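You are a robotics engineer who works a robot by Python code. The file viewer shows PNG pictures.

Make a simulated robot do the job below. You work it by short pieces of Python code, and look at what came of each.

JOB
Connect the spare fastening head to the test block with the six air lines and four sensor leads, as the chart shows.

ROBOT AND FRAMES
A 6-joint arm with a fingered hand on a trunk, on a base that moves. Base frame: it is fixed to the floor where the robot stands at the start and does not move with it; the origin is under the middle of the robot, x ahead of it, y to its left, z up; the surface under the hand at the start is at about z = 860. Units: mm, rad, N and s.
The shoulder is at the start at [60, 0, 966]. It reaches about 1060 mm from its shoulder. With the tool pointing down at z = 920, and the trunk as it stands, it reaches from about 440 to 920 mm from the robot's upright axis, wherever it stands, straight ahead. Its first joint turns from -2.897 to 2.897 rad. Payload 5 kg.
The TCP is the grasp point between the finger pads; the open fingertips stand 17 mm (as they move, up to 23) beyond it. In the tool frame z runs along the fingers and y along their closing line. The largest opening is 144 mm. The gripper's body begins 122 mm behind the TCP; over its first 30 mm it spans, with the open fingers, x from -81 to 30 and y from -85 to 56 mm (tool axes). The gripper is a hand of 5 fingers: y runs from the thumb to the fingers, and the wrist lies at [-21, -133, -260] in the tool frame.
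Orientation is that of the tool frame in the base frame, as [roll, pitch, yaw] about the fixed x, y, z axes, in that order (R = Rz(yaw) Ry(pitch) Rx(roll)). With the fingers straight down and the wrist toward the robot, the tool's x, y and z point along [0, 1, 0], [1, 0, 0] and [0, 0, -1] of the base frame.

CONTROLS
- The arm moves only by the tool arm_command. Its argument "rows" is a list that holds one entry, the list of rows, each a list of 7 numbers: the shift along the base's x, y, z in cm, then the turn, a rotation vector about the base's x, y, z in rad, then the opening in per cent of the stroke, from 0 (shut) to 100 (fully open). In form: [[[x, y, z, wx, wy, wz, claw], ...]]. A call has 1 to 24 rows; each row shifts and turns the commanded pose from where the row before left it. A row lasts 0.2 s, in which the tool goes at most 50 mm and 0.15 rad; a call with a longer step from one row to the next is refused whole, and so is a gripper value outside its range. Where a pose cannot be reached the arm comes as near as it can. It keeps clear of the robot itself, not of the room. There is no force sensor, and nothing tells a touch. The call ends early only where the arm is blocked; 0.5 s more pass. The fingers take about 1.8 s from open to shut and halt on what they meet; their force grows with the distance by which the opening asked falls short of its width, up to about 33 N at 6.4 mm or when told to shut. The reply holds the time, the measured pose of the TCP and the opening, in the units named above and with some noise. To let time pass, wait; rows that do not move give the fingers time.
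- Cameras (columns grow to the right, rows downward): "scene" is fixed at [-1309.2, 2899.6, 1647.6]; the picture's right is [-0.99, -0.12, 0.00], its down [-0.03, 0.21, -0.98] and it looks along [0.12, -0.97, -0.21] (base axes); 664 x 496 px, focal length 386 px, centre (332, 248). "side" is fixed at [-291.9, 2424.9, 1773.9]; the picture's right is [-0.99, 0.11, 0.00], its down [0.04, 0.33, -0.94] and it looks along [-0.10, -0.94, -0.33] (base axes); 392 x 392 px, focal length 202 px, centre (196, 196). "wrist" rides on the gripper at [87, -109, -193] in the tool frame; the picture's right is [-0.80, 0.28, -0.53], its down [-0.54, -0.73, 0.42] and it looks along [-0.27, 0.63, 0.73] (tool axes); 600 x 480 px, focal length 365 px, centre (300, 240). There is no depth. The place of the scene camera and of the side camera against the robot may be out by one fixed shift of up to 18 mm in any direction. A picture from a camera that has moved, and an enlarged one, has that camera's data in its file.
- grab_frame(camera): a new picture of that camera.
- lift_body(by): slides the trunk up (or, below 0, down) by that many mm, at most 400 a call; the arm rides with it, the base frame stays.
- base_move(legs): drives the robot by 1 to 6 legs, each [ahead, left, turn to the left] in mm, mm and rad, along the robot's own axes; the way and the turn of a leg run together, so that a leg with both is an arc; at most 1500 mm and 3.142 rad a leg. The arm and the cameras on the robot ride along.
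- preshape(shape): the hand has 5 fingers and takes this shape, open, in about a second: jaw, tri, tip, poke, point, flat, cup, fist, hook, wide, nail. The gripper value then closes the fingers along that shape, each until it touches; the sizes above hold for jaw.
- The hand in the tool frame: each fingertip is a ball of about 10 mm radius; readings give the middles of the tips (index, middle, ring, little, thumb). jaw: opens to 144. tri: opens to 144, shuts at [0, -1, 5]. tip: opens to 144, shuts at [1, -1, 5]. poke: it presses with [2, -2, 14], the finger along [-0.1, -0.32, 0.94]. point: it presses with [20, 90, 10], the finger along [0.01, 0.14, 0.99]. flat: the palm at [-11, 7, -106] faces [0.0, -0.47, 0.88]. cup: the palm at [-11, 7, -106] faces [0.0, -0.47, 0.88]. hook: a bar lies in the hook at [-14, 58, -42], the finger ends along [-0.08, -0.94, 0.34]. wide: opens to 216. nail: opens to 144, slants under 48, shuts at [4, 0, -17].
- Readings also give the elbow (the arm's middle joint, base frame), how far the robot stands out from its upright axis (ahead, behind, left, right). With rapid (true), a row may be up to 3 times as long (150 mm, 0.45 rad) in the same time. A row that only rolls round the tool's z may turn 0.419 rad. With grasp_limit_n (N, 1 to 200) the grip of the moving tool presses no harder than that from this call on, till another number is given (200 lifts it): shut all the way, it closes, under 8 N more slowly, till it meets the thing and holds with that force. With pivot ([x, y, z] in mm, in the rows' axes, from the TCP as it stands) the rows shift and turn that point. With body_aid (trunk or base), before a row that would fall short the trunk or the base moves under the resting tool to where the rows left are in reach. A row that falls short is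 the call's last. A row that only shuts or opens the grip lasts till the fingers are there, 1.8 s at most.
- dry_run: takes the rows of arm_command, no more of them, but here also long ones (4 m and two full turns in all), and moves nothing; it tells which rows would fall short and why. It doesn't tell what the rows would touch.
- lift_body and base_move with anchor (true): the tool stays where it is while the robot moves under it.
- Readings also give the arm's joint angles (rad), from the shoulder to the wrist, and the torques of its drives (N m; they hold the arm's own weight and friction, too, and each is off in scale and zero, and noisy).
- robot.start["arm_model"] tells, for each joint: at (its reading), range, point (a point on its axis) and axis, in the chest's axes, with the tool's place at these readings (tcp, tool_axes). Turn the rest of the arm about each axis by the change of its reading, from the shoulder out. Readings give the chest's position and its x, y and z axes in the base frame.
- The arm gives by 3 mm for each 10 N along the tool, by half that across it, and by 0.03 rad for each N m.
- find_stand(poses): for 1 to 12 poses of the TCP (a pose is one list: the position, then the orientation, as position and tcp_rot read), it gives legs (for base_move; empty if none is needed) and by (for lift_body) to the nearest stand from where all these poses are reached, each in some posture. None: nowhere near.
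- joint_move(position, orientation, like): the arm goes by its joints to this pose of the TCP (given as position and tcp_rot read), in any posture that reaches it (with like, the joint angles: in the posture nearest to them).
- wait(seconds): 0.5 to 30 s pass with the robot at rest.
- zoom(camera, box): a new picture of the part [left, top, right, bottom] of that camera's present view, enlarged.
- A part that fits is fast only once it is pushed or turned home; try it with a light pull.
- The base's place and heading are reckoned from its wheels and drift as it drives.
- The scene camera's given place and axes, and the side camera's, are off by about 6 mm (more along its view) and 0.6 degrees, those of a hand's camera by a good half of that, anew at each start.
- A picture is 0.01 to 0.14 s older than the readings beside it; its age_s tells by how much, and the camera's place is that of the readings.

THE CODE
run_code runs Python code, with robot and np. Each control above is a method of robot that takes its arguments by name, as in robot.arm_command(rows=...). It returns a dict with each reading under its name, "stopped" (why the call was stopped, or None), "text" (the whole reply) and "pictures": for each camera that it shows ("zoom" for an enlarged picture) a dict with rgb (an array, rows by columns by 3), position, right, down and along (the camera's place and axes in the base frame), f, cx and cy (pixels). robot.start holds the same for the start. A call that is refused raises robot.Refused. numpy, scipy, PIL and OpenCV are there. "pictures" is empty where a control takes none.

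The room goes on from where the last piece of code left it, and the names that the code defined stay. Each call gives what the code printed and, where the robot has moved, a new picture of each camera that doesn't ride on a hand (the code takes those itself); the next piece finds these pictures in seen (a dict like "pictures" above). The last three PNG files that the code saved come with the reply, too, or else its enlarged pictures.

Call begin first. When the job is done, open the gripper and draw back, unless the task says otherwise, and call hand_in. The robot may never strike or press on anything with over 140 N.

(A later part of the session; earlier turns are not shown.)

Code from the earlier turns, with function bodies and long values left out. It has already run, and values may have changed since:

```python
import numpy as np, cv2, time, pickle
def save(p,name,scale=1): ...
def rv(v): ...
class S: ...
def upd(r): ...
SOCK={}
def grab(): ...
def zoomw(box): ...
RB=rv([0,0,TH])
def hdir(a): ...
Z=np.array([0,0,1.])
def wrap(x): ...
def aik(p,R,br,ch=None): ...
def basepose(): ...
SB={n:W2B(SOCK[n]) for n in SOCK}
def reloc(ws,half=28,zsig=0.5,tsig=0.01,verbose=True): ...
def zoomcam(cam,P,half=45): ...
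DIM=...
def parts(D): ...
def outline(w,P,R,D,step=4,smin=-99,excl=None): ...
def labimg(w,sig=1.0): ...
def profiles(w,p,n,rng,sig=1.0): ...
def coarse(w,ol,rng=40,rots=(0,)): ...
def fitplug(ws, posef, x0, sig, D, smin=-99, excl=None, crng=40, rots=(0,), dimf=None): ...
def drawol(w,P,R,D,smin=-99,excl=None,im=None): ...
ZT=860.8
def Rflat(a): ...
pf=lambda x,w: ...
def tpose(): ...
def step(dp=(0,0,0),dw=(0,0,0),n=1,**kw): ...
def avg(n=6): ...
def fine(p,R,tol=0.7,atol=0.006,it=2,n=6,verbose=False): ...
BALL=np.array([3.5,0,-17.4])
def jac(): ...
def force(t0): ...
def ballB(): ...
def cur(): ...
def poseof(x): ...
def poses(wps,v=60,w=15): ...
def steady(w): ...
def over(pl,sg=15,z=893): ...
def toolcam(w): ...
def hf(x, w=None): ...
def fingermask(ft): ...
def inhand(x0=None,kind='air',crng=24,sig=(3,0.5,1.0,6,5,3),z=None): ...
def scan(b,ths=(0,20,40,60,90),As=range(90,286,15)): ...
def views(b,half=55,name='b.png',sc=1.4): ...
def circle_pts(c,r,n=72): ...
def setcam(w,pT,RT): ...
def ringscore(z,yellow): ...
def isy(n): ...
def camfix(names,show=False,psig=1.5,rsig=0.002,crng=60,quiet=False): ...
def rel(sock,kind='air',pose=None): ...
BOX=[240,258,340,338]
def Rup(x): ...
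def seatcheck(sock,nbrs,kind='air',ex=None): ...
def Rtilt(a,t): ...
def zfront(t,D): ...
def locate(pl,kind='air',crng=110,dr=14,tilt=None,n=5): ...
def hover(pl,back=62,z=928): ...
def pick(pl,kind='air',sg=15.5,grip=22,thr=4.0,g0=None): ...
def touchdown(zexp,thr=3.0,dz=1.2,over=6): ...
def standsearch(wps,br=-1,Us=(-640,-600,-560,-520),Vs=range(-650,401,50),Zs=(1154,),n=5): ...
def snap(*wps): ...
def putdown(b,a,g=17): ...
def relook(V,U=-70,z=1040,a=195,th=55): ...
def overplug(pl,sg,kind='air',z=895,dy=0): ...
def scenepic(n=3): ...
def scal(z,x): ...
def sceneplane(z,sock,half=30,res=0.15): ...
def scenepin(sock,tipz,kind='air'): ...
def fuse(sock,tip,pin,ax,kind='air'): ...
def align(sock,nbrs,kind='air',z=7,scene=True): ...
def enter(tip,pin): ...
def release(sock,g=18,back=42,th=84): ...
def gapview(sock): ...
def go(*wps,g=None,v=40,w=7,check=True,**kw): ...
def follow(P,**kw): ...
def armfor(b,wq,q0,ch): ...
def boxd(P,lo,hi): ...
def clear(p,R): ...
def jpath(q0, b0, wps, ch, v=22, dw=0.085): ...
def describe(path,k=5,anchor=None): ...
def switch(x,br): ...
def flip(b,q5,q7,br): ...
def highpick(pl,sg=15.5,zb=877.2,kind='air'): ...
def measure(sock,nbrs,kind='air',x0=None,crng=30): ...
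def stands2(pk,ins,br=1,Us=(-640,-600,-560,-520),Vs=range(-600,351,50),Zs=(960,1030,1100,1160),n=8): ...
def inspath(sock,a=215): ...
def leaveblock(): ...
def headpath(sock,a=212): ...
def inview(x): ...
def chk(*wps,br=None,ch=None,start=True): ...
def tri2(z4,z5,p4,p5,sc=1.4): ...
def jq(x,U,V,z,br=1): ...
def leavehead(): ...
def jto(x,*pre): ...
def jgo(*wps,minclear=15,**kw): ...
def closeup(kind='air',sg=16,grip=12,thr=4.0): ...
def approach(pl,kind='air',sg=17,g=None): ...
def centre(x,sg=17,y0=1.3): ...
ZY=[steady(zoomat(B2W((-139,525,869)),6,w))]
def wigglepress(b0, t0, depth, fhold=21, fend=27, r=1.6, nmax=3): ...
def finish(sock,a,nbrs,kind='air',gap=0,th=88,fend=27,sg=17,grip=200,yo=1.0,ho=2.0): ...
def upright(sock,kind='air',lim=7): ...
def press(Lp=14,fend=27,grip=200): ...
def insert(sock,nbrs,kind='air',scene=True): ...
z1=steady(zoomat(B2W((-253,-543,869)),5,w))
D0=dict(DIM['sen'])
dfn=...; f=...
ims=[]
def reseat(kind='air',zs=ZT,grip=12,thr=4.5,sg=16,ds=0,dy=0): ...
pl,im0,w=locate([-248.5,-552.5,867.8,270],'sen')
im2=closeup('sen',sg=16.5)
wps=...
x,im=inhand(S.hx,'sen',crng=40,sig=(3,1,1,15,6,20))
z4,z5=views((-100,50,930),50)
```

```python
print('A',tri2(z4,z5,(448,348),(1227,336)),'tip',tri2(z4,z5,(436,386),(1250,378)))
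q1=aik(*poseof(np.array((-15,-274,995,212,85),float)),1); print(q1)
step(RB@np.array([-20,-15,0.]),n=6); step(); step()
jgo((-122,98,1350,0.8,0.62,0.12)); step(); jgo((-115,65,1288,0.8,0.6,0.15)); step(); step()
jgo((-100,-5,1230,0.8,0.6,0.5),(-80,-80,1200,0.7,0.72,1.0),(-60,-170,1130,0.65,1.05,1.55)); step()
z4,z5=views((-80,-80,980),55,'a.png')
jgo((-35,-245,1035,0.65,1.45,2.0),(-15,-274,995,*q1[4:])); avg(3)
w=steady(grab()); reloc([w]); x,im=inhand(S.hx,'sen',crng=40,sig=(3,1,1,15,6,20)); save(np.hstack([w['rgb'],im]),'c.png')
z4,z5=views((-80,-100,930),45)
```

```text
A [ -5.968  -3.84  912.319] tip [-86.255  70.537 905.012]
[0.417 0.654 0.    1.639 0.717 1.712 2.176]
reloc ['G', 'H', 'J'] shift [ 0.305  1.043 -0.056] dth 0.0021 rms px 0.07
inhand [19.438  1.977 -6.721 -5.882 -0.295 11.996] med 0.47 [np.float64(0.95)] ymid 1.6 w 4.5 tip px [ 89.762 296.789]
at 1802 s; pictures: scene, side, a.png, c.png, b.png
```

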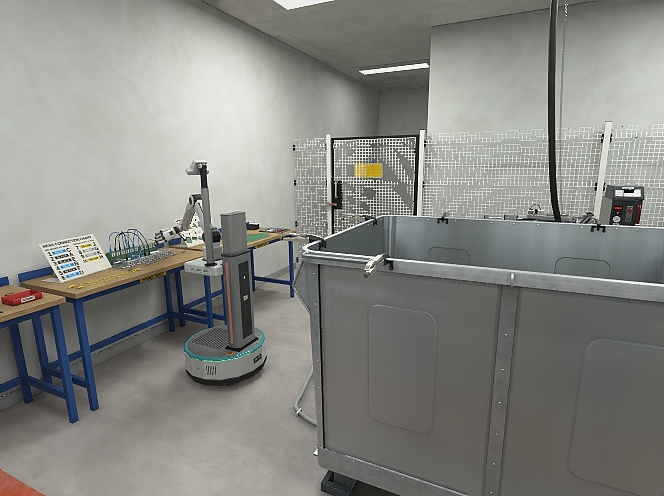

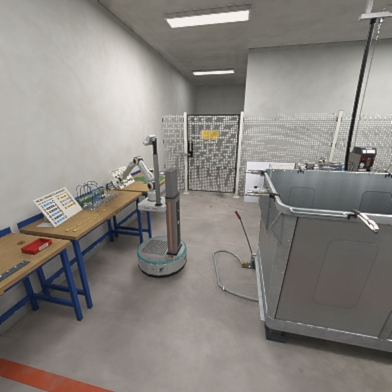

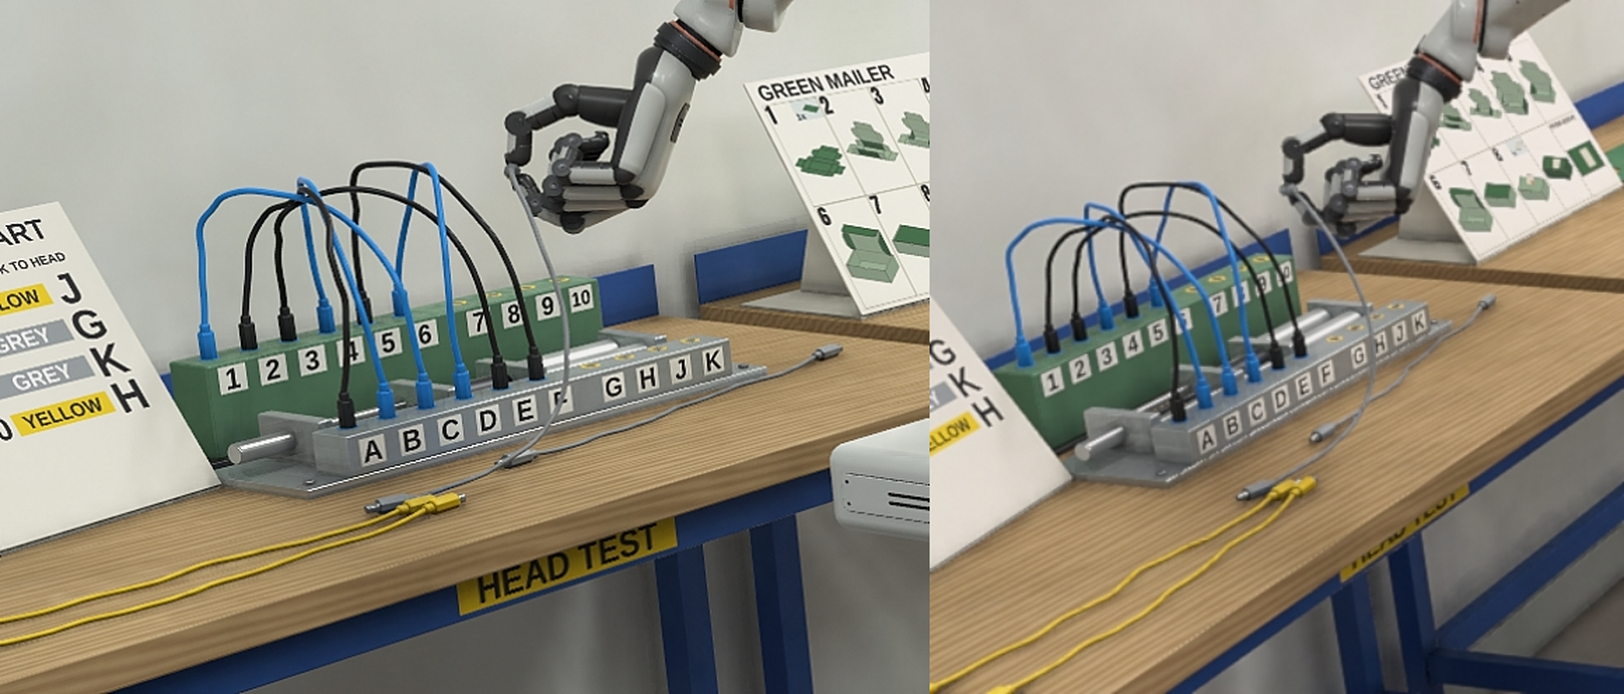

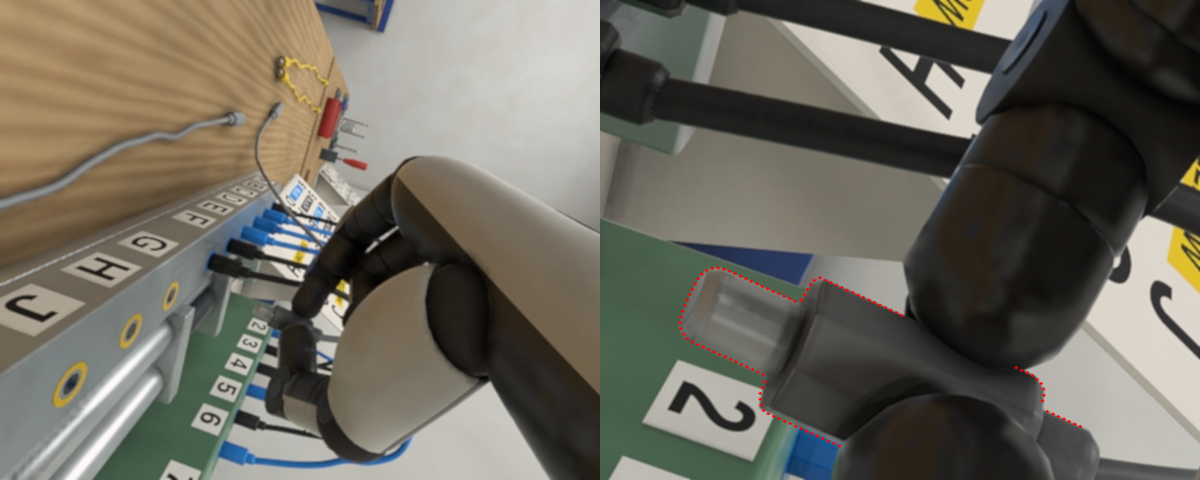

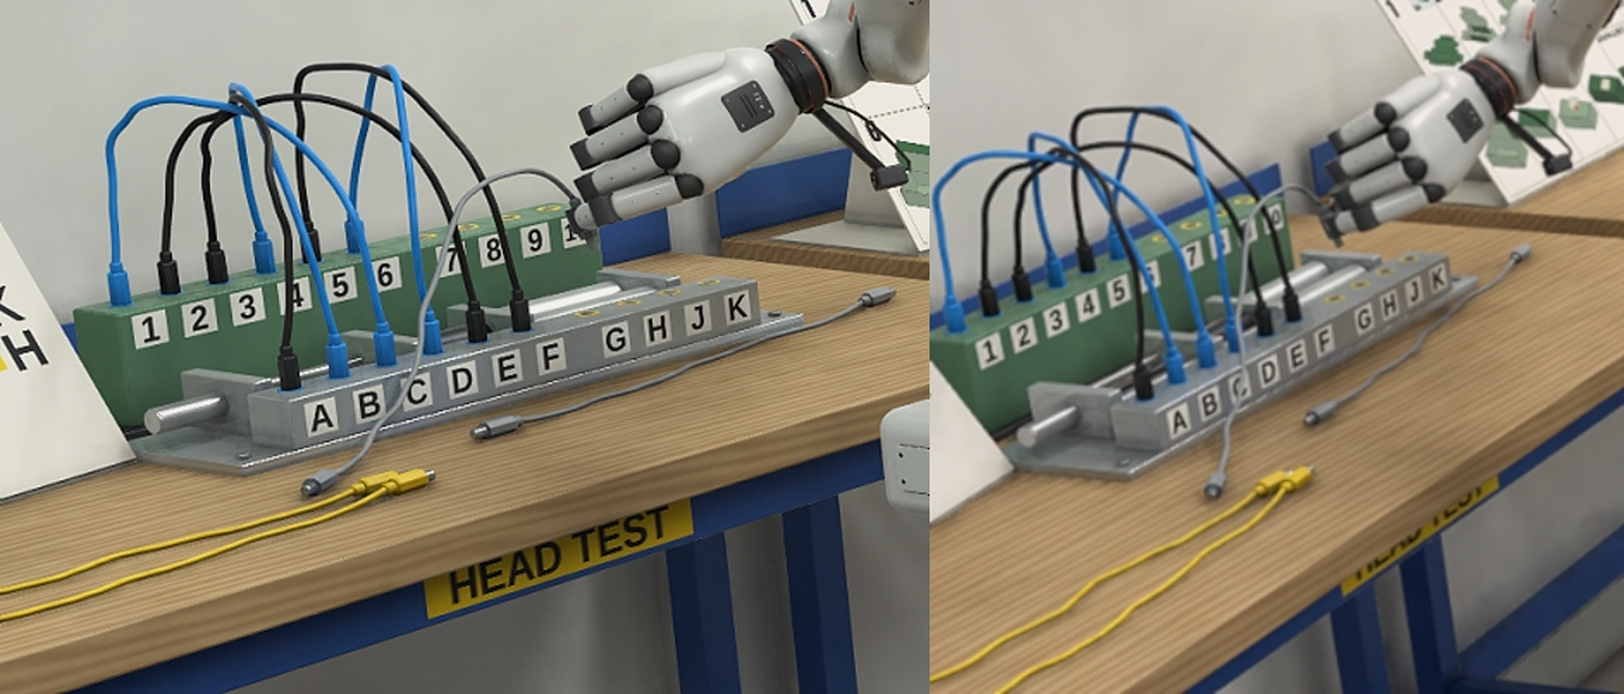

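```python
s=SB['G']
for th in (90,96): print(th,{k:round(v,1) for k,v in clear(*poseof(np.array((s[0],s[1],s[2]+16,212,th),float))).items()})
go((s[0]-3,s[1]-3,s[2]+68,212,93),v=20)
ok=insert('G',['G','H','J'],'sen'); print(ok)
z4,z5=views((-80,-100,930),45)
```

```text
90 {'chart': np.float64(330.5), 'block': np.float64(128.2), 'head': np.float64(2.7), 'table': np.float64(25.1), 'wall': np.float64(301.2)}
96 {'chart': np.float64(330.5), 'block': np.float64(128.6), 'head': np.float64(2.8), 'table': np.float64(3.7), 'wall': np.float64(301.6)}
inhand [19.582  1.939 -6.669 -7.005  0.82  10.558] med 0.25 [np.float64(0.85)] ymid 1.6 w 4.6 tip px [ 88.399 296.655]
camfix [('G', np.float32(0.91)), ('H', np.float32(0.9)), ('J', np.float32(0.93))] cam shift [-0.555 -0.414  0.269] rot [ 0.403  0.552 -1.364] med 0.33 bias 0.94
tip rel [ 4.373 -0.93  37.574] pinch axis pt [ 6.255  0.516 68.063] tilt 4.5 axis [-0.062 -0.047 -0.997]
tip rel [ 4.373 -0.93  37.574] pinch axis pt [ 6.255  0.516 68.063] tilt 4.5 axis [-0.062 -0.047 -0.997]
inhand [19.573  1.993 -6.569 -7.198  0.894 10.212] med 0.33 [np.float64(0.88)] ymid 1.6 w 4.6 tip px [ 88.461 296.676]
camfix [('G', np.float32(0.87)), ('H', np.float32(0.89)), ('J', np.float32(0.91))] cam shift [-0.189  0.034  0.501] rot [ 2.059  2.096 -1.195] med 0.28 bias 0.78
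tip rel [ 4.504 -0.171 38.531] pinch axis pt [ 4.405 -0.027 69.104] tilt 0.3 axis [ 0.003 -0.005 -1.   ]
tip rel [ 4.504 -0.171 38.531] pinch axis pt [ 4.405 -0.027 69.104] tilt 0.3 axis [ 0.003 -0.005 -1.   ]
inhand [19.617  1.571 -7.165 -6.563  0.459 12.937] med 0.51 [np.float64(0.94)] ymid 1.6 w 4.6 tip px [ 88.785 295.402]
camfix: no rings
tip rel [ 4.845  0.64  38.567] pinch axis pt [ 4.581  0.406 69.182] tilt 0.7 axis [ 0.009  0.008 -1.   ]
code68:24: RuntimeWarning: Mean of empty slice.
  rows=(gz>tipz+2)&(gz<tipz+8); pr=np.minimum(d[rows],40).mean(0); k=int(2*DIM[kind]['rp']/0.15); ker=np.r_[-np.ones(k//2),np.ones(k),-np.ones(k//2)]
numpy/_core/_methods.py:136: RuntimeWarning: invalid value encountered in divide
  ret = um.true_divide(
scene: pin at -9.00 mm (score nan) along [-0.637 -0.771]
  range correction 5.5
inhand [20.295  1.328 -6.927 -6.385 -1.035 11.388] med 0.44 [np.float64(0.95)] ymid 1.6 w 4.6 tip px [ 84.756 287.741]
camfix: no rings
tip rel [ 4.46   1.032 37.871] pinch axis pt [ 4.543  0.05  69.151] tilt 1.8 axis [-0.003  0.031 -1.   ]
scene: pin at 2.55 mm (score 10) along [-0.637 -0.771]
  range correction -6.1
fused tip [ 1.213 -4.167 37.871]
False
at 1808 s; pictures: scene, side, a.png, b.png
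```

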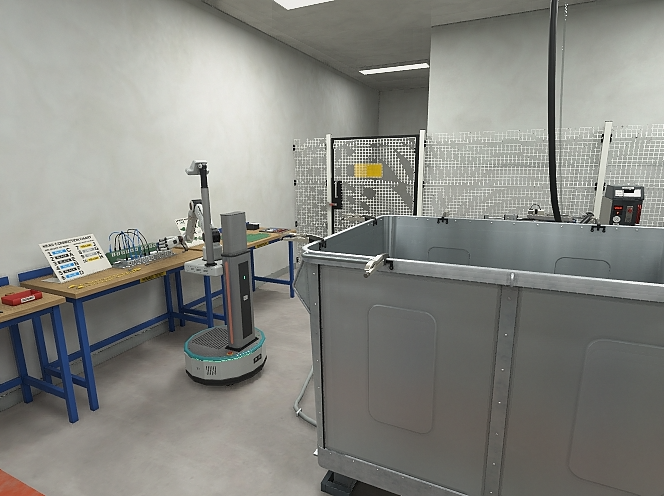

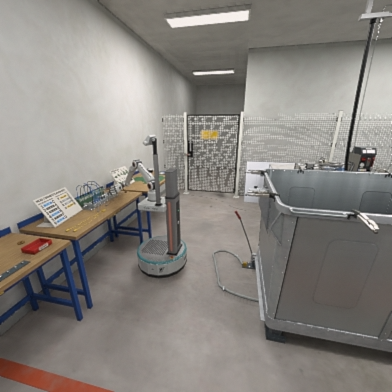

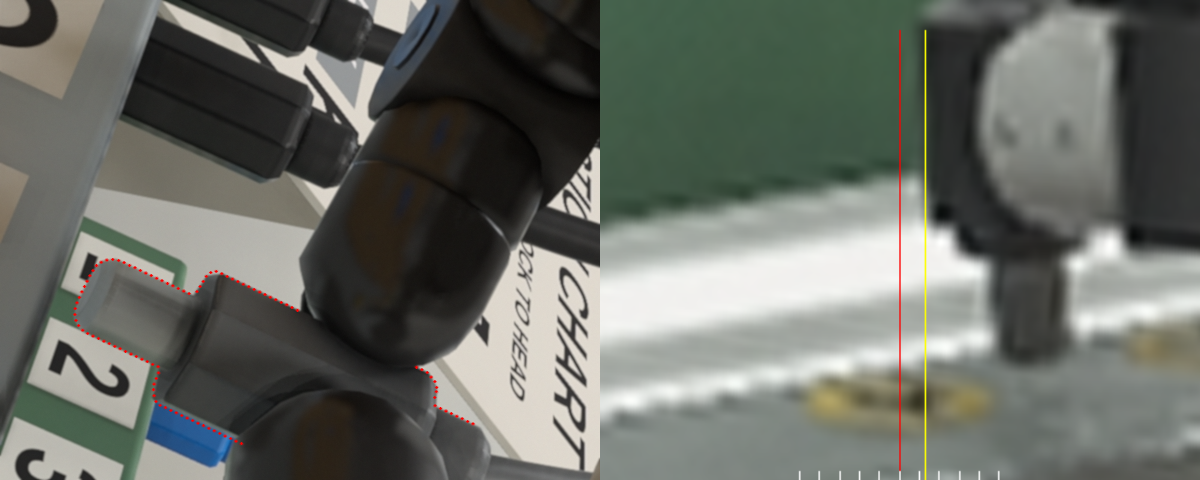

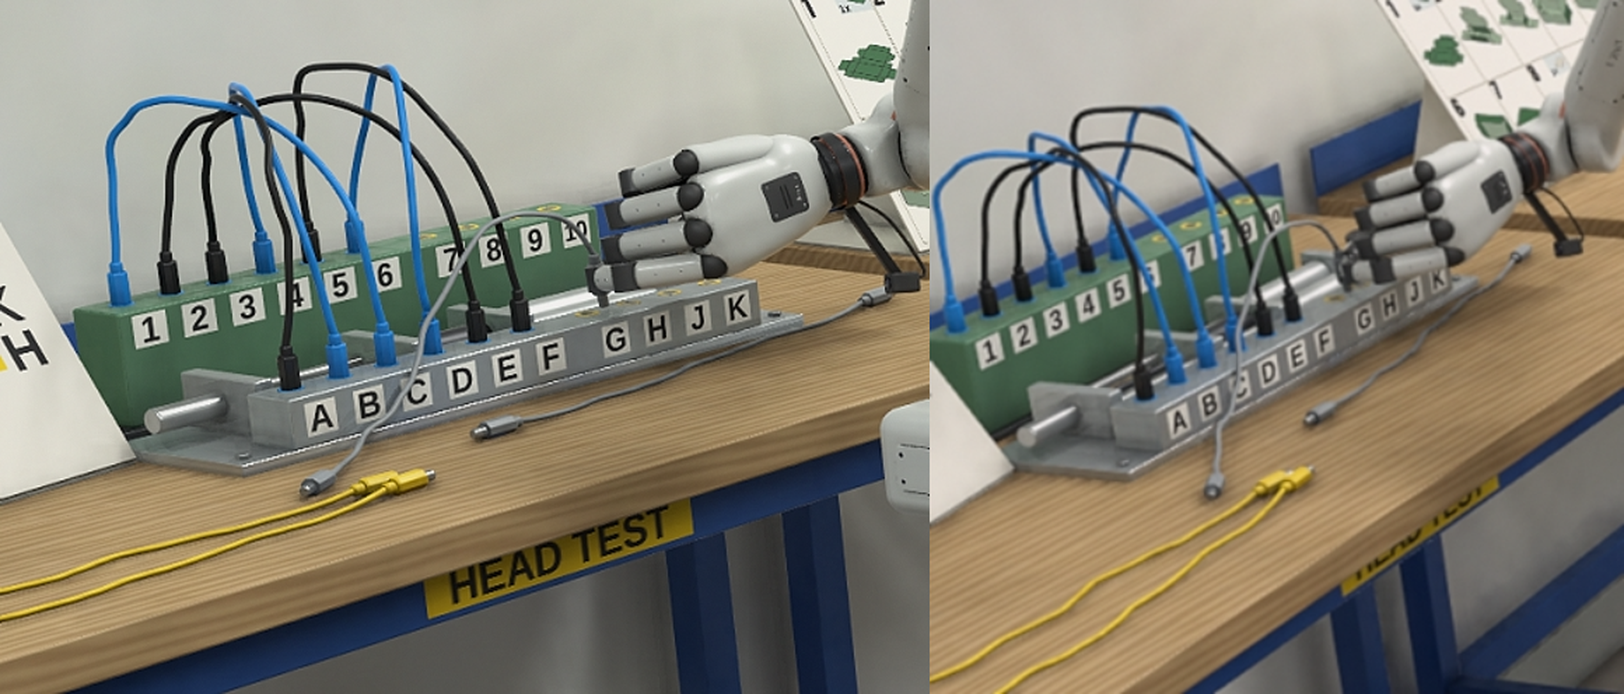

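```python
_camfix=camfix
def camfix(names,**kw):
    r=_camfix(names,**kw)
    if r is None:
        dp,dR=S.corr; S.fix=(S.p+dp,dR@S.R); print('  using last correction')
    else: S.corr=(S.fix[0]-S.p,S.fix[1]@S.R.T)
    return S.fix
def upright(sock,kind='air',lim=7,thmax=91.5):
    tip,pin,ax=rel(sock,kind); w=np.cross(ax,[0,0,-1.]); c=cur()
    yb=RB.T@np.cross(hdir(c[3]),Z); dth=-np.degrees(w@yb)   # change of theta
    if c[4]+dth>thmax: w=w+yb*np.radians(c[4]+dth-thmax)
    ang=np.linalg.norm(w)
    if ang<0.025: return False
    w=RB@(w/ang*min(ang,np.radians(lim))); pt=S.p+S.R@(S.hP+S.hR[:,0]*DIM[kind]['Lp']); R=rv(w)
    step(pt+R@(S.p-pt)-S.p,w,n=3); print('upright ->',cur()[3:]); return True
avg(2); print(cur()); step((0,0,30),n=3); go((s[0]-6,s[1]-3,s[2]+68,212,91),v=12); avg(2); print(cur())
measure('G',['G','H','J'],'sen'); upright('G','sen'); r=measure('G',['G','H','J'],'sen'); print(cur())
tip,pin,im=align('G',['G','H','J'],'sen'); save(im,'a.png')
```

```text
[ -16.403 -283.578  944.863  212.176   97.299]
[  -4.372 -279.367  981.11   212.078   90.99 ]
inhand [19.758  1.567 -7.075 -7.102  0.107 11.522] med 0.44 [np.float64(0.96)] ymid 1.6 w 4.8 tip px [ 88.114 293.521]
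camfix [('G', np.float32(0.93)), ('H', np.float32(0.85)), ('J', np.float32(0.94))] cam shift [-1.598  1.811  0.407] rot [ 1.224 -0.302 -1.694] med 0.32 bias 1.02
tip rel [ 0.362 -1.731 39.841] pinch axis pt [ 3.162 -0.067 70.426] tilt 6.1 axis [-0.091 -0.054 -0.994]
tip rel [ 0.362 -1.731 39.841] pinch axis pt [ 3.162 -0.067 70.426] tilt 6.1 axis [-0.091 -0.054 -0.994]
inhand [19.753  1.578 -7.052 -7.185  0.148 11.512] med 0.40 [np.float64(0.95)] ymid 1.6 w 4.8 tip px [ 88.162 293.536]
camfix [('G', np.float32(0.93)), ('H', np.float32(0.85)), ('J', np.float32(0.94))] cam shift [-1.569  1.833  0.343] rot [ 1.263 -0.593 -1.459] med 0.32 bias 0.98
tip rel [ 0.419 -1.686 39.839] pinch axis pt [ 3.236  0.016 70.416] tilt 6.1 axis [-0.092 -0.055 -0.994]
[  -4.372 -279.367  981.11   212.078   90.99 ]
tip rel [ 0.419 -1.686 39.839] pinch axis pt [ 3.236  0.016 70.416] tilt 6.1 axis [-0.092 -0.055 -0.994]
inhand [19.77   1.87  -6.554 -6.393 -0.403  9.504] med 0.33 [np.float64(0.82)] ymid 1.6 w 4.8 tip px [ 87.635 293.438]
camfix [('G', np.float32(0.78)), ('H', np.float32(0.82)), ('J', np.float32(0.86))] cam shift [-0.833  1.214  0.808] rot [ 0.576  0.283 -0.195] med 0.36 bias 0.89
tip rel [ 0.43  -0.47   6.816] pinch axis pt [ 3.128  0.743 37.443] tilt 5.5 axis [-0.088 -0.039 -0.995]
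scene: pin at 1.95 mm (score 29) along [-0.637 -0.771]
  range correction -2.3
inhand [19.688  1.466 -7.177 -7.197  0.017 12.058] med 0.36 [np.float64(0.8)] ymid 1.6 w 4.8 tip px [ 89.083 293.169]
camfix [('G', np.float32(0.76)), ('H', np.float32(0.81)), ('J', np.float32(0.86))] cam shift [0.461 1.01  0.574] rot [ 0.521  0.856 -0.806] med 0.36 bias 0.87
tip rel [1.573 1.978 5.984] pinch axis pt [ 4.526  3.609 36.486] tilt 6.3 axis [-0.096 -0.053 -0.994]
scene: pin at -0.30 mm (score 30) along [-0.637 -0.771]
  range correction -2.8
fused tip [ 0.139 -0.389  5.984]
at 1815 s; pictures: scene, side, a.png
```

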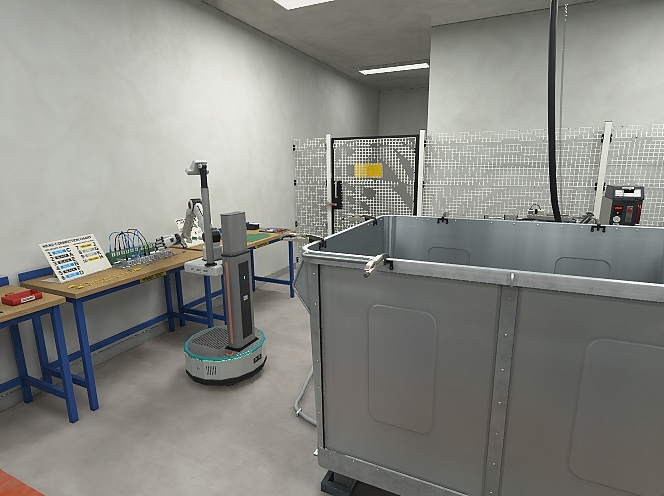

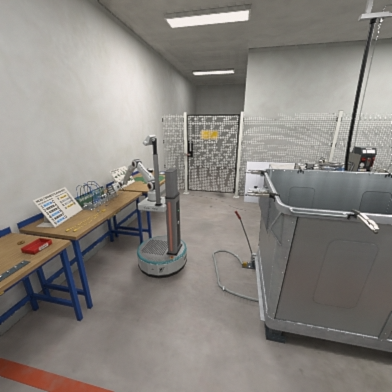

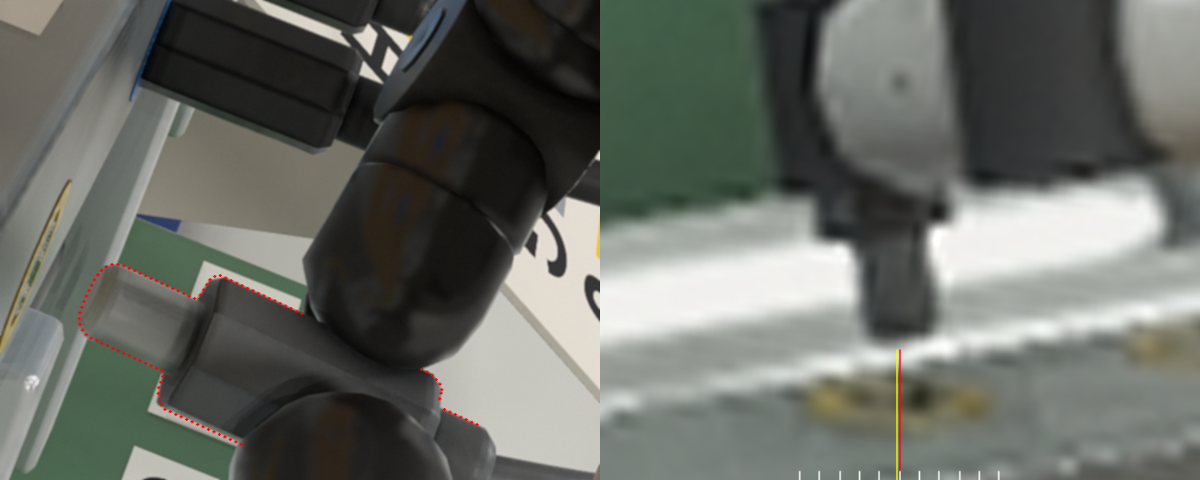

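```python
ok,im2=enter(tip,pin); x,im=inhand(S.hx,'sen',crng=30,sig=(3,1,0.8,15,4,20)); z=zoomcam('scene',SOCK['G']+[0,0,15],8); save(np.hstack([im2,cv2.resize(z['rgb'],(640,480))]),'a.png',1.2)
```

```text
enter  [-1.1 F0.4] [-3.5 F2.6] [-6.1 F4.3] [-6.5 F6.7] [-8.4 F8.5] w 4.7 ok True
inhand [17.713  1.902 -9.042 -4.433  2.531 13.57 ] med 0.36 [np.float64(0.66)] ymid 2.7 w 4.7 tip px [100.173 317.82 ]
at 1823 s; pictures: scene, side, a.png
```

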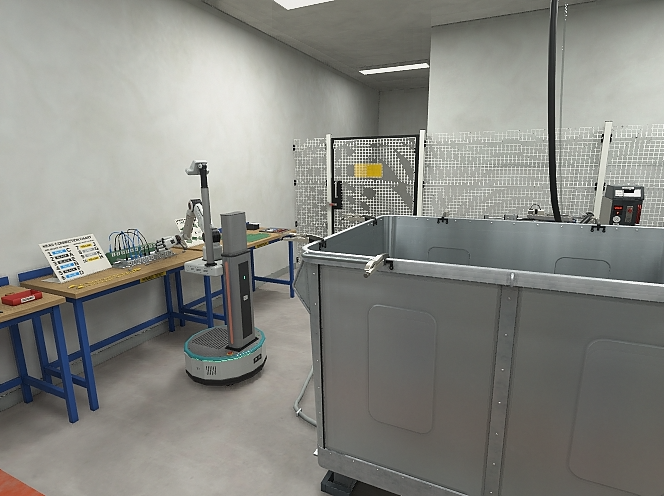

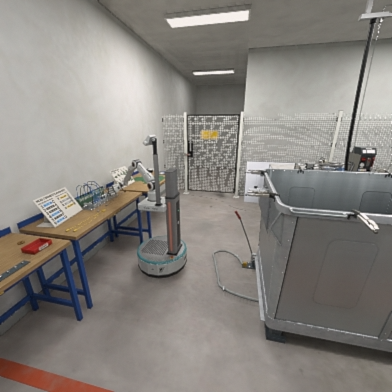

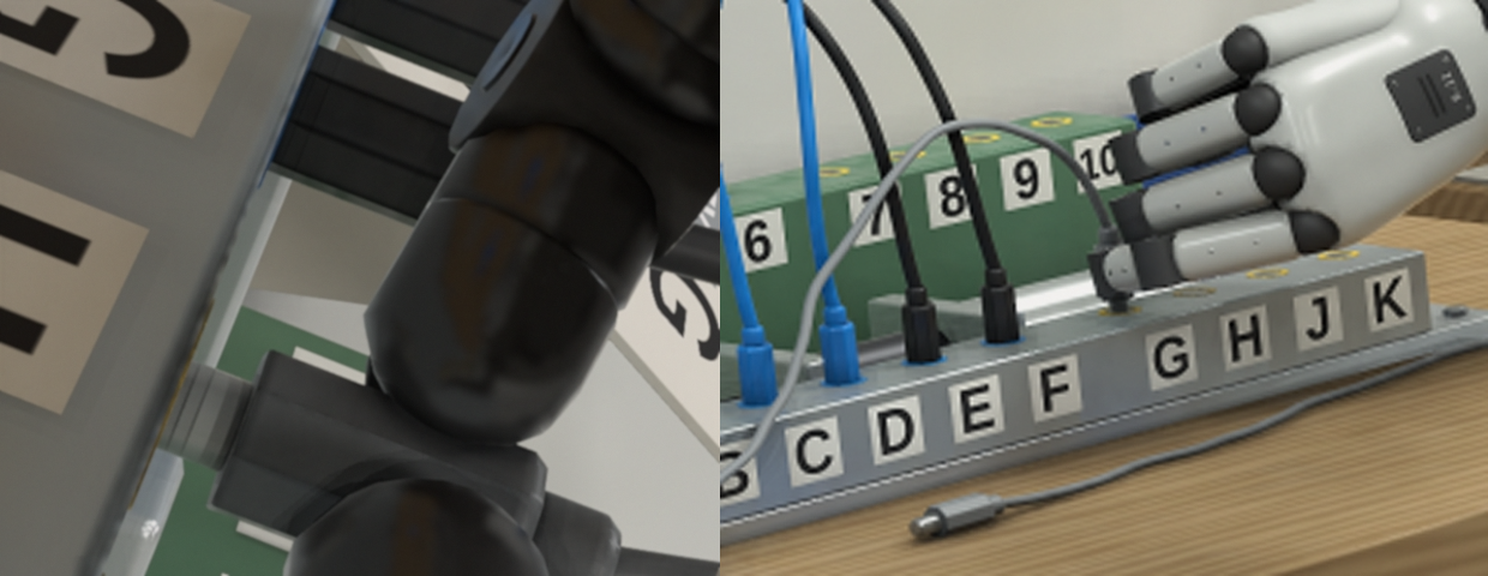

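```python
i1=press(11); i2=release('G',19); save(np.hstack([i1,i2,gapview('G')]),'c.png')
```

```text
wiggle  [-8.3 F12] [-9.0 F15] [-10.1 F17] [-12.4 F13] [-13.8 F17] [-13.9 F22] W (-13.9 -0,0,22) (-13.8 -3,-2,19) (-13.9 -6,-0,22) (-14.0 -5,3,23) (-13.9 -6,1,22) [-14.1 F25] [-17.0 F25] [-17.1 F27]
w 1.8
at 1843 s; pictures: scene, side, c.png
```

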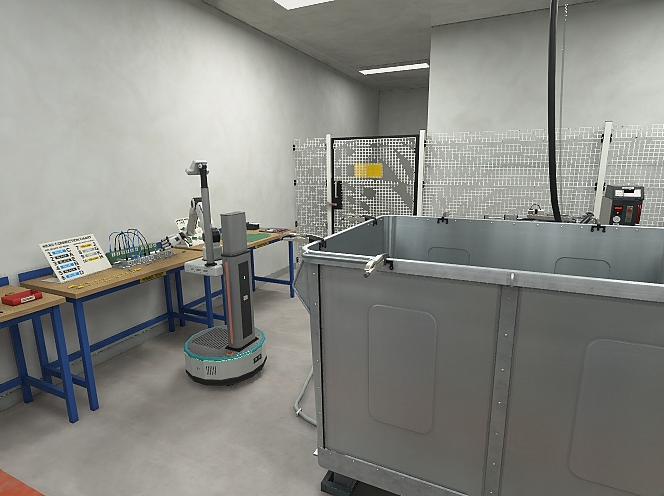

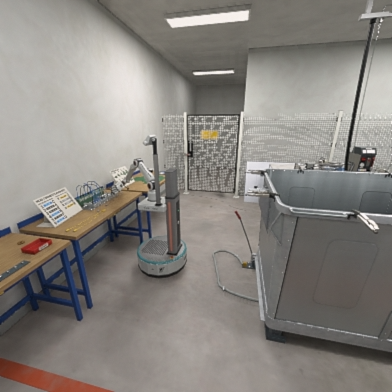

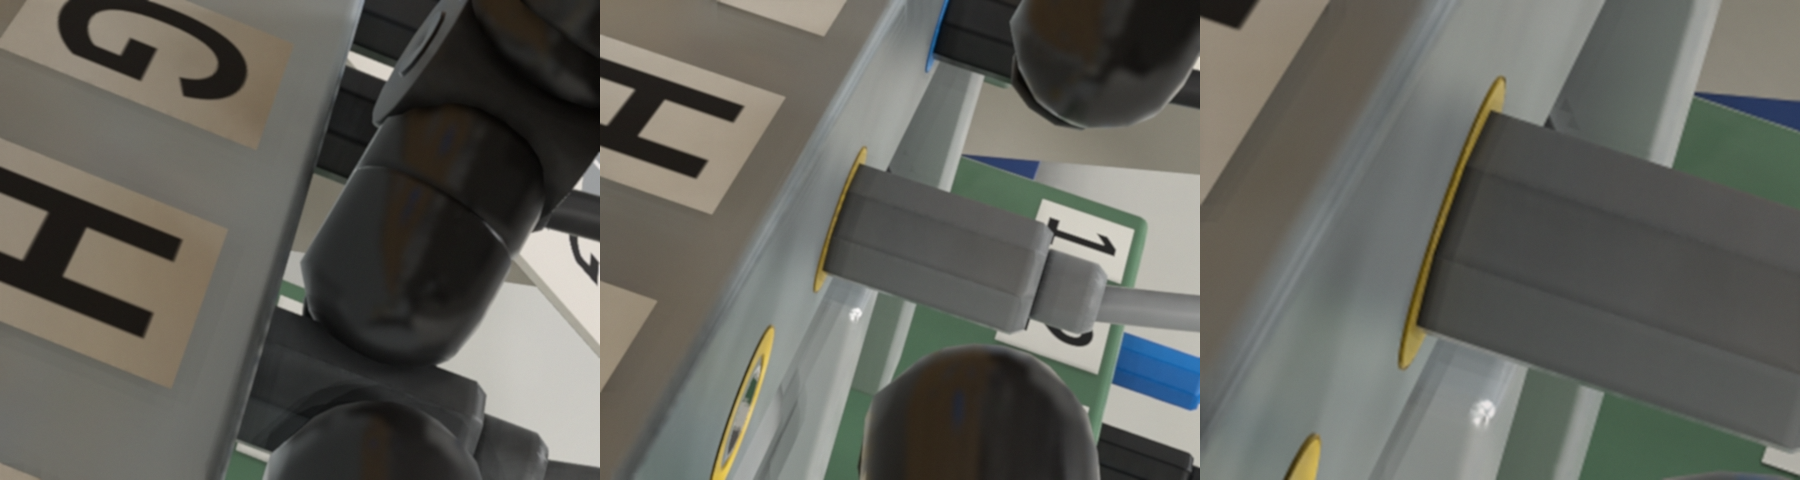

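```python
def pulltest(sock,a,nbrs,kind='sen',th=88,fp=5.5):
    s=SB[sock]; h=np.array([np.cos(np.radians(a)),np.sin(np.radians(a))]); y=np.array([h[1],-h[0]]); g=19
    go((*(s[:2]+h*24),s[2]+21,a,th),g=g,v=12); avg(2); camfix(nbrs,quiet=True); bb=RB.T@(S.fix[0]+S.fix[1]@BALL-SOCK[sock]); step(RB@(np.r_[y*1.0+h*2,18]-bb),n=3)
    S.g=0; step(grasp_limit_n=7); step(); step(grasp_limit_n=20); step((0,0,0.6)); avg(4); t0=S.tq.copy(); b0=ballB(); im0=zoomw(BOX)['rgb']; txt=''
    for k in range(6):
        step((0,0,0.8)); avg(3); F=force(t0); dz=(ballB()-b0)[2]; txt+=' [%.1f F%.1f]'%(dz,F[2])
        if F[2]<-fp or dz>2.2: break
    im1=zoomw(BOX)['rgb']; print('pull',txt); step((0,0,-0.8*(k+1)-4.5),n=3); avg(2); print('push back',force(t0)); step((0,0,4))
    i2=release(sock,g); save(np.hstack([im0,im1,gapview(sock)]),'c.png')
pulltest('G',213,['H','J','K'])
```

```text
pull  [0.8 F-2.7] [1.3 F-2.3] [1.3 F-2.2] [3.3 F-0.8]
push back [-6.441  3.348 20.43 ]
at 1863 s; pictures: scene, side, c.png
```

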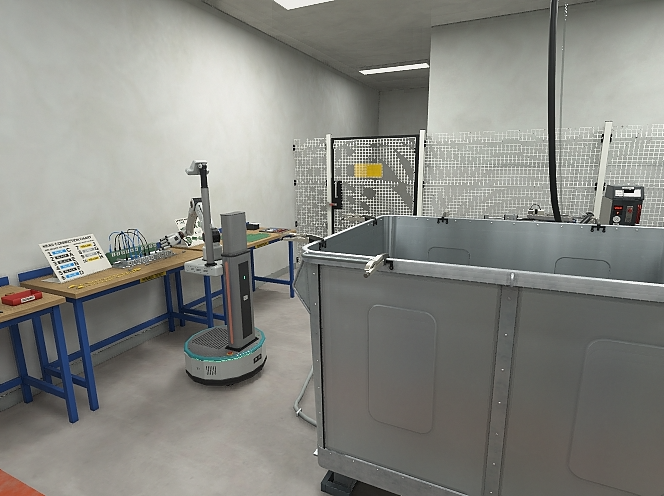

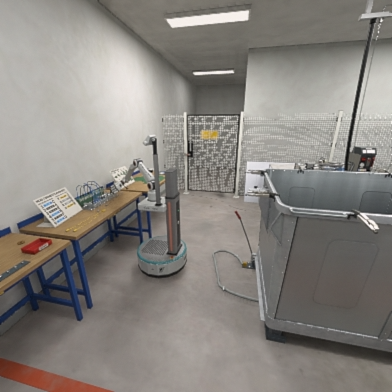

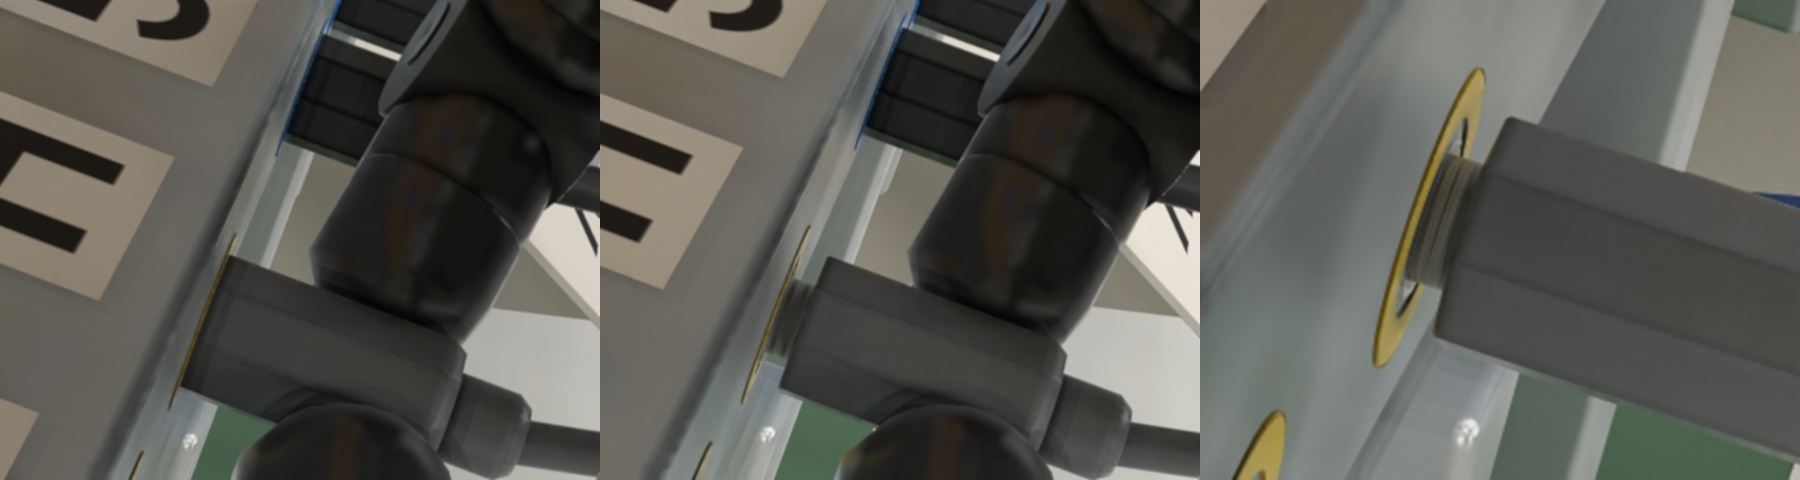

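```python
finish('G',213,['H','J','K'],'sen',gap=2.7)
```

```text
F after closing [-0.86   1.153 -0.145] w 7.9
wiggle  [-0.5 F7] [-0.7 F10] [-2.0 F12] [-3.6 F13] [-3.4 F17] [-3.7 F25] W (-3.9 -9,5,25) (-3.9 -10,3,25) (-3.9 -12,5,22) (-5.0 -10,8,23) (-5.1 -9,5,25) [-5.4 F28]
at 1887 s; pictures: scene, side, a.png, c.png
```

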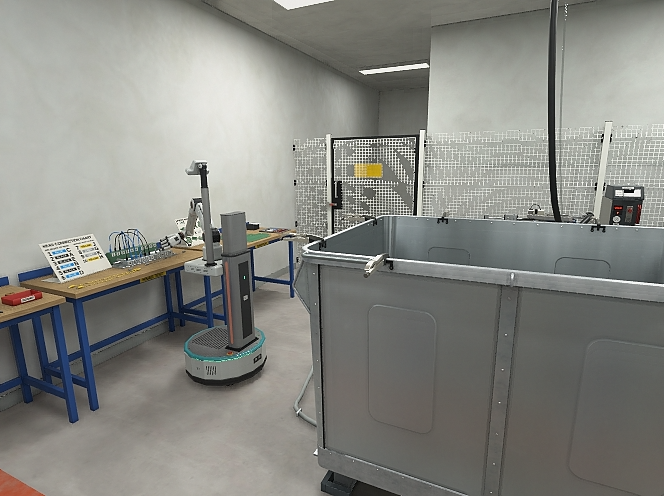

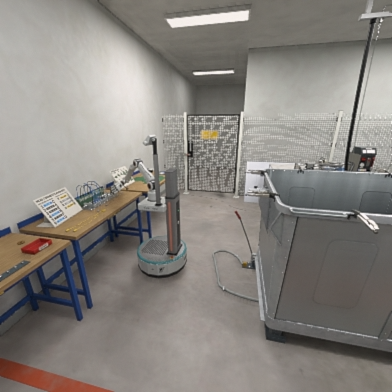

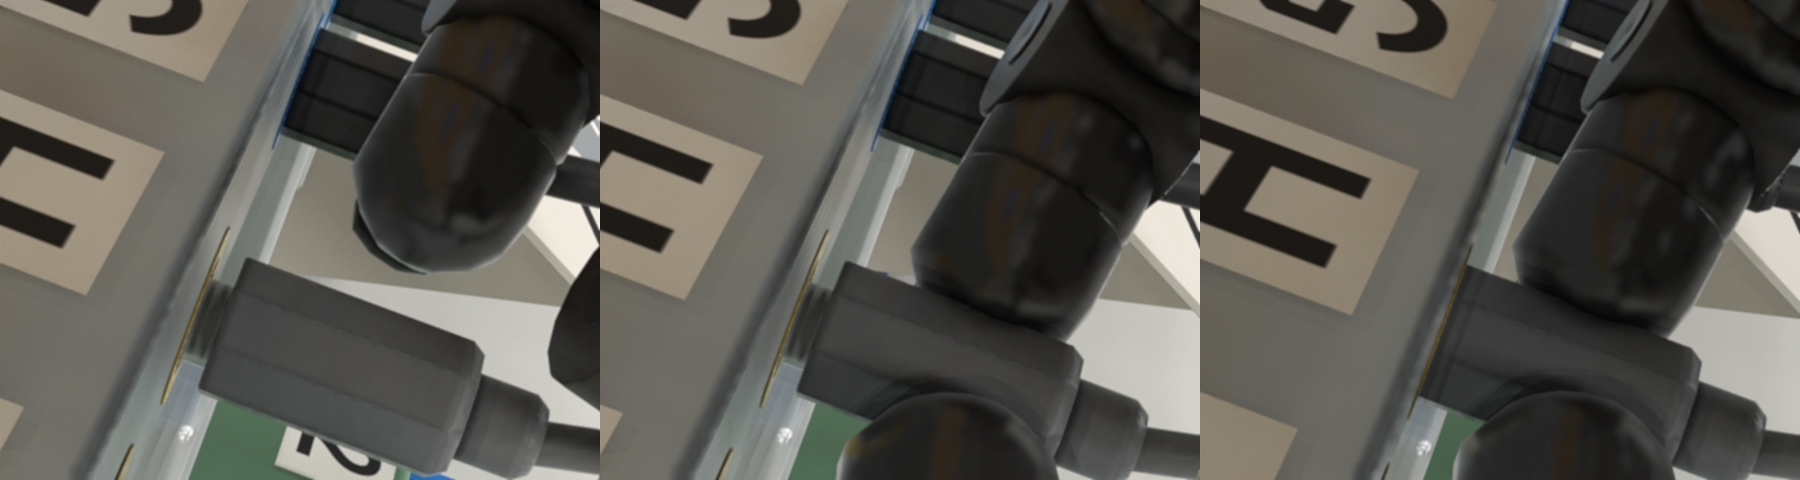

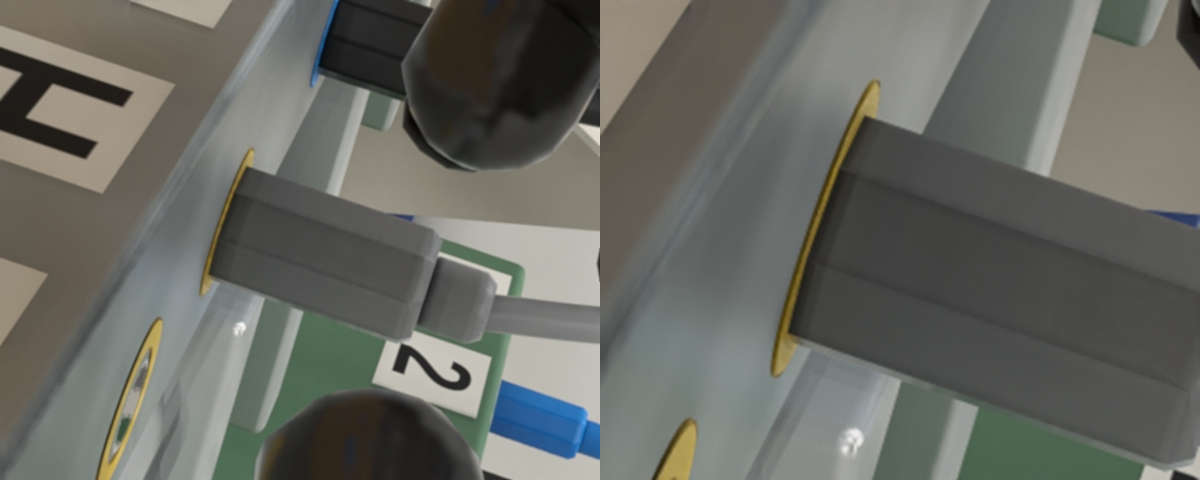

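```python
def pulltest(sock,a,nbrs,kind='sen',th=88,fp=4.0):
    s=SB[sock]; h=np.array([np.cos(np.radians(a)),np.sin(np.radians(a))]); y=np.array([h[1],-h[0]]); g=19
    go((*(s[:2]+h*24),s[2]+21,a,th),g=g,v=12); avg(2); camfix(nbrs,quiet=True); bb=RB.T@(S.fix[0]+S.fix[1]@BALL-SOCK[sock]); step(RB@(np.r_[y*1.0+h*2,15.5]-bb),n=3)
    step((0,0,1.5)); avg(5); t0=S.tq.copy()
    S.g=0; step(grasp_limit_n=7); step(); step(grasp_limit_n=20); avg(4); b0=ballB(); F=force(t0); txt='closed F%.1f'%F[2]; im0=zoomw(BOX)['rgb']; k=0
    while F[2]>-fp and k<6:
        step((0,0,0.6)); k+=1; avg(4); F=force(t0); dz=(ballB()-b0)[2]; txt+=' [%.1f F%.1f]'%(dz,F[2])
        if dz>2.5: break
    im1=zoomw(BOX)['rgb']; txt+=' back'
    for j in range(8):
        step((0,0,-1.5)); avg(2); F=force(t0); txt+=' [%.1f F%.0f]'%((ballB()-b0)[2],F[2])
        if F[2]>20: break
    print('pull',txt); step((0,0,F[2]/5.5))
    i2=release(sock,g); save(np.hstack([im0,im1,gapview(sock)]),'c.png')
pulltest('G',213,['H','J','K'])
```

```text
pull closed F-0.7 [0.3 F-5.0] back [0.1 F-1] [-0.2 F3] [1.0 F6] [0.8 F10] [-0.3 F15] [-0.4 F16] [-0.9 F20]
at 1909 s; pictures: scene, side, c.png
```

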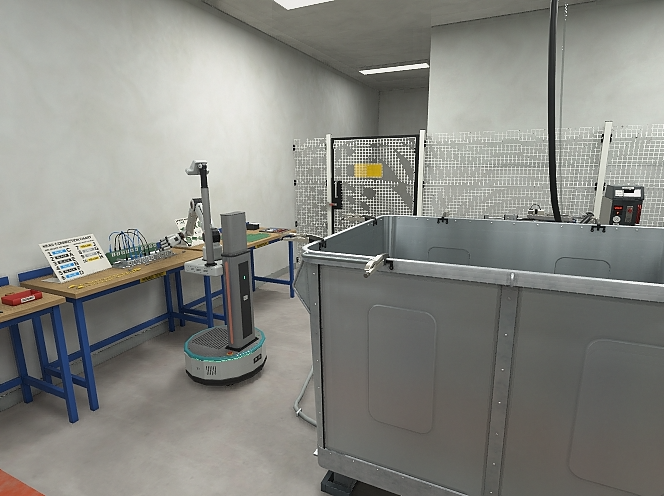

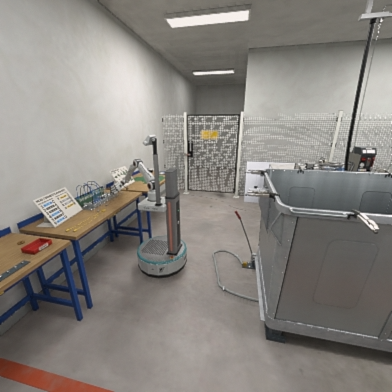

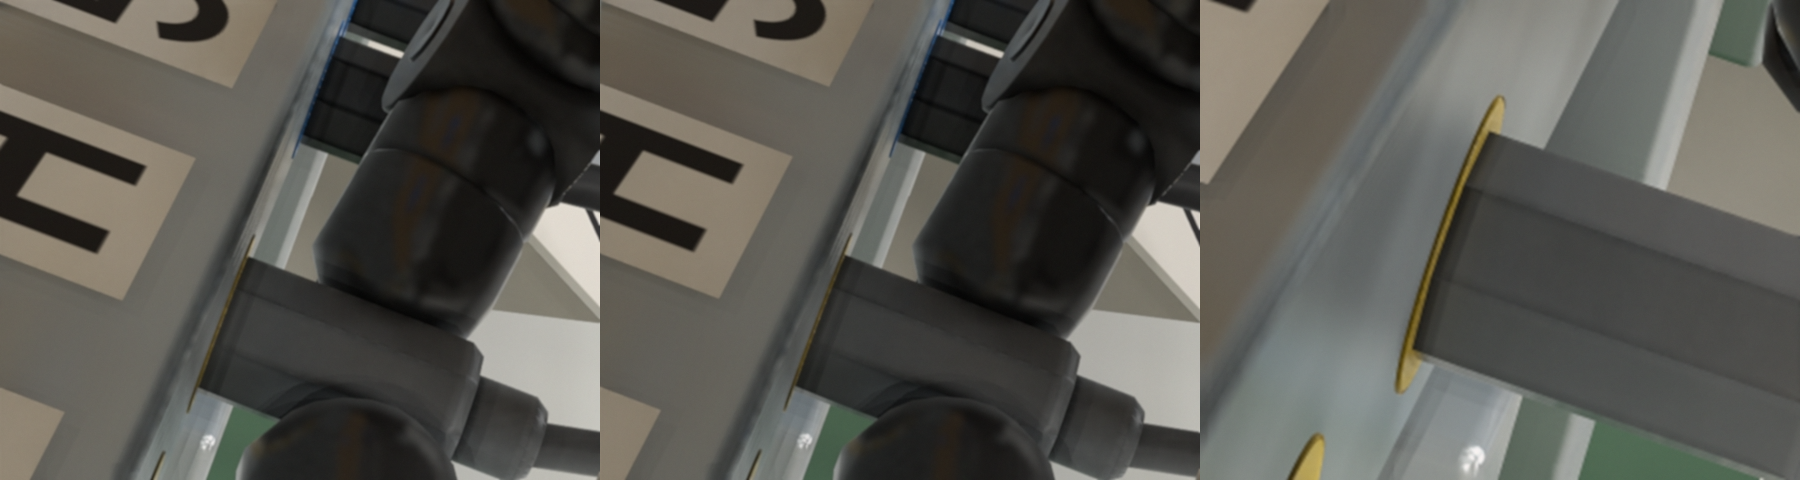

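```python
leavehead()
pl=[-208,523,867.8,90]; h=hover(pl); U,V=basepose()[0]; print(jq(h,U,V,1104),jq((-208,506,872,90,0),U,V,1104))
jto((h[0],h[1],1040,90,0),(-120,-340,1200,0.6,1.0,0.9),(-180,-60,1250,0.2,0.7,0.6),(-210,250,1180,-0.5,0.6,1.1))
go(h); pl,im0,w=locate(pl,'sen'); save(np.hstack([w['rgb'],im0]),'a.png'); print(S.q)
```

```text
(array([-1.1 ,  0.89,  1.15, -0.95,  0.75,  1.53]), np.float64(1.11)) (array([-1.13,  1.11,  0.89, -0.94,  0.81,  1.51]), np.float64(0.85))
plug [-206.645  523.065  867.8     88.991   -0.   ] med 0.48 [np.float64(0.96)]
[-1.114  0.883  0.     1.164 -0.962  0.738  1.555]
at 1927 s; pictures: scene, side, a.png
```

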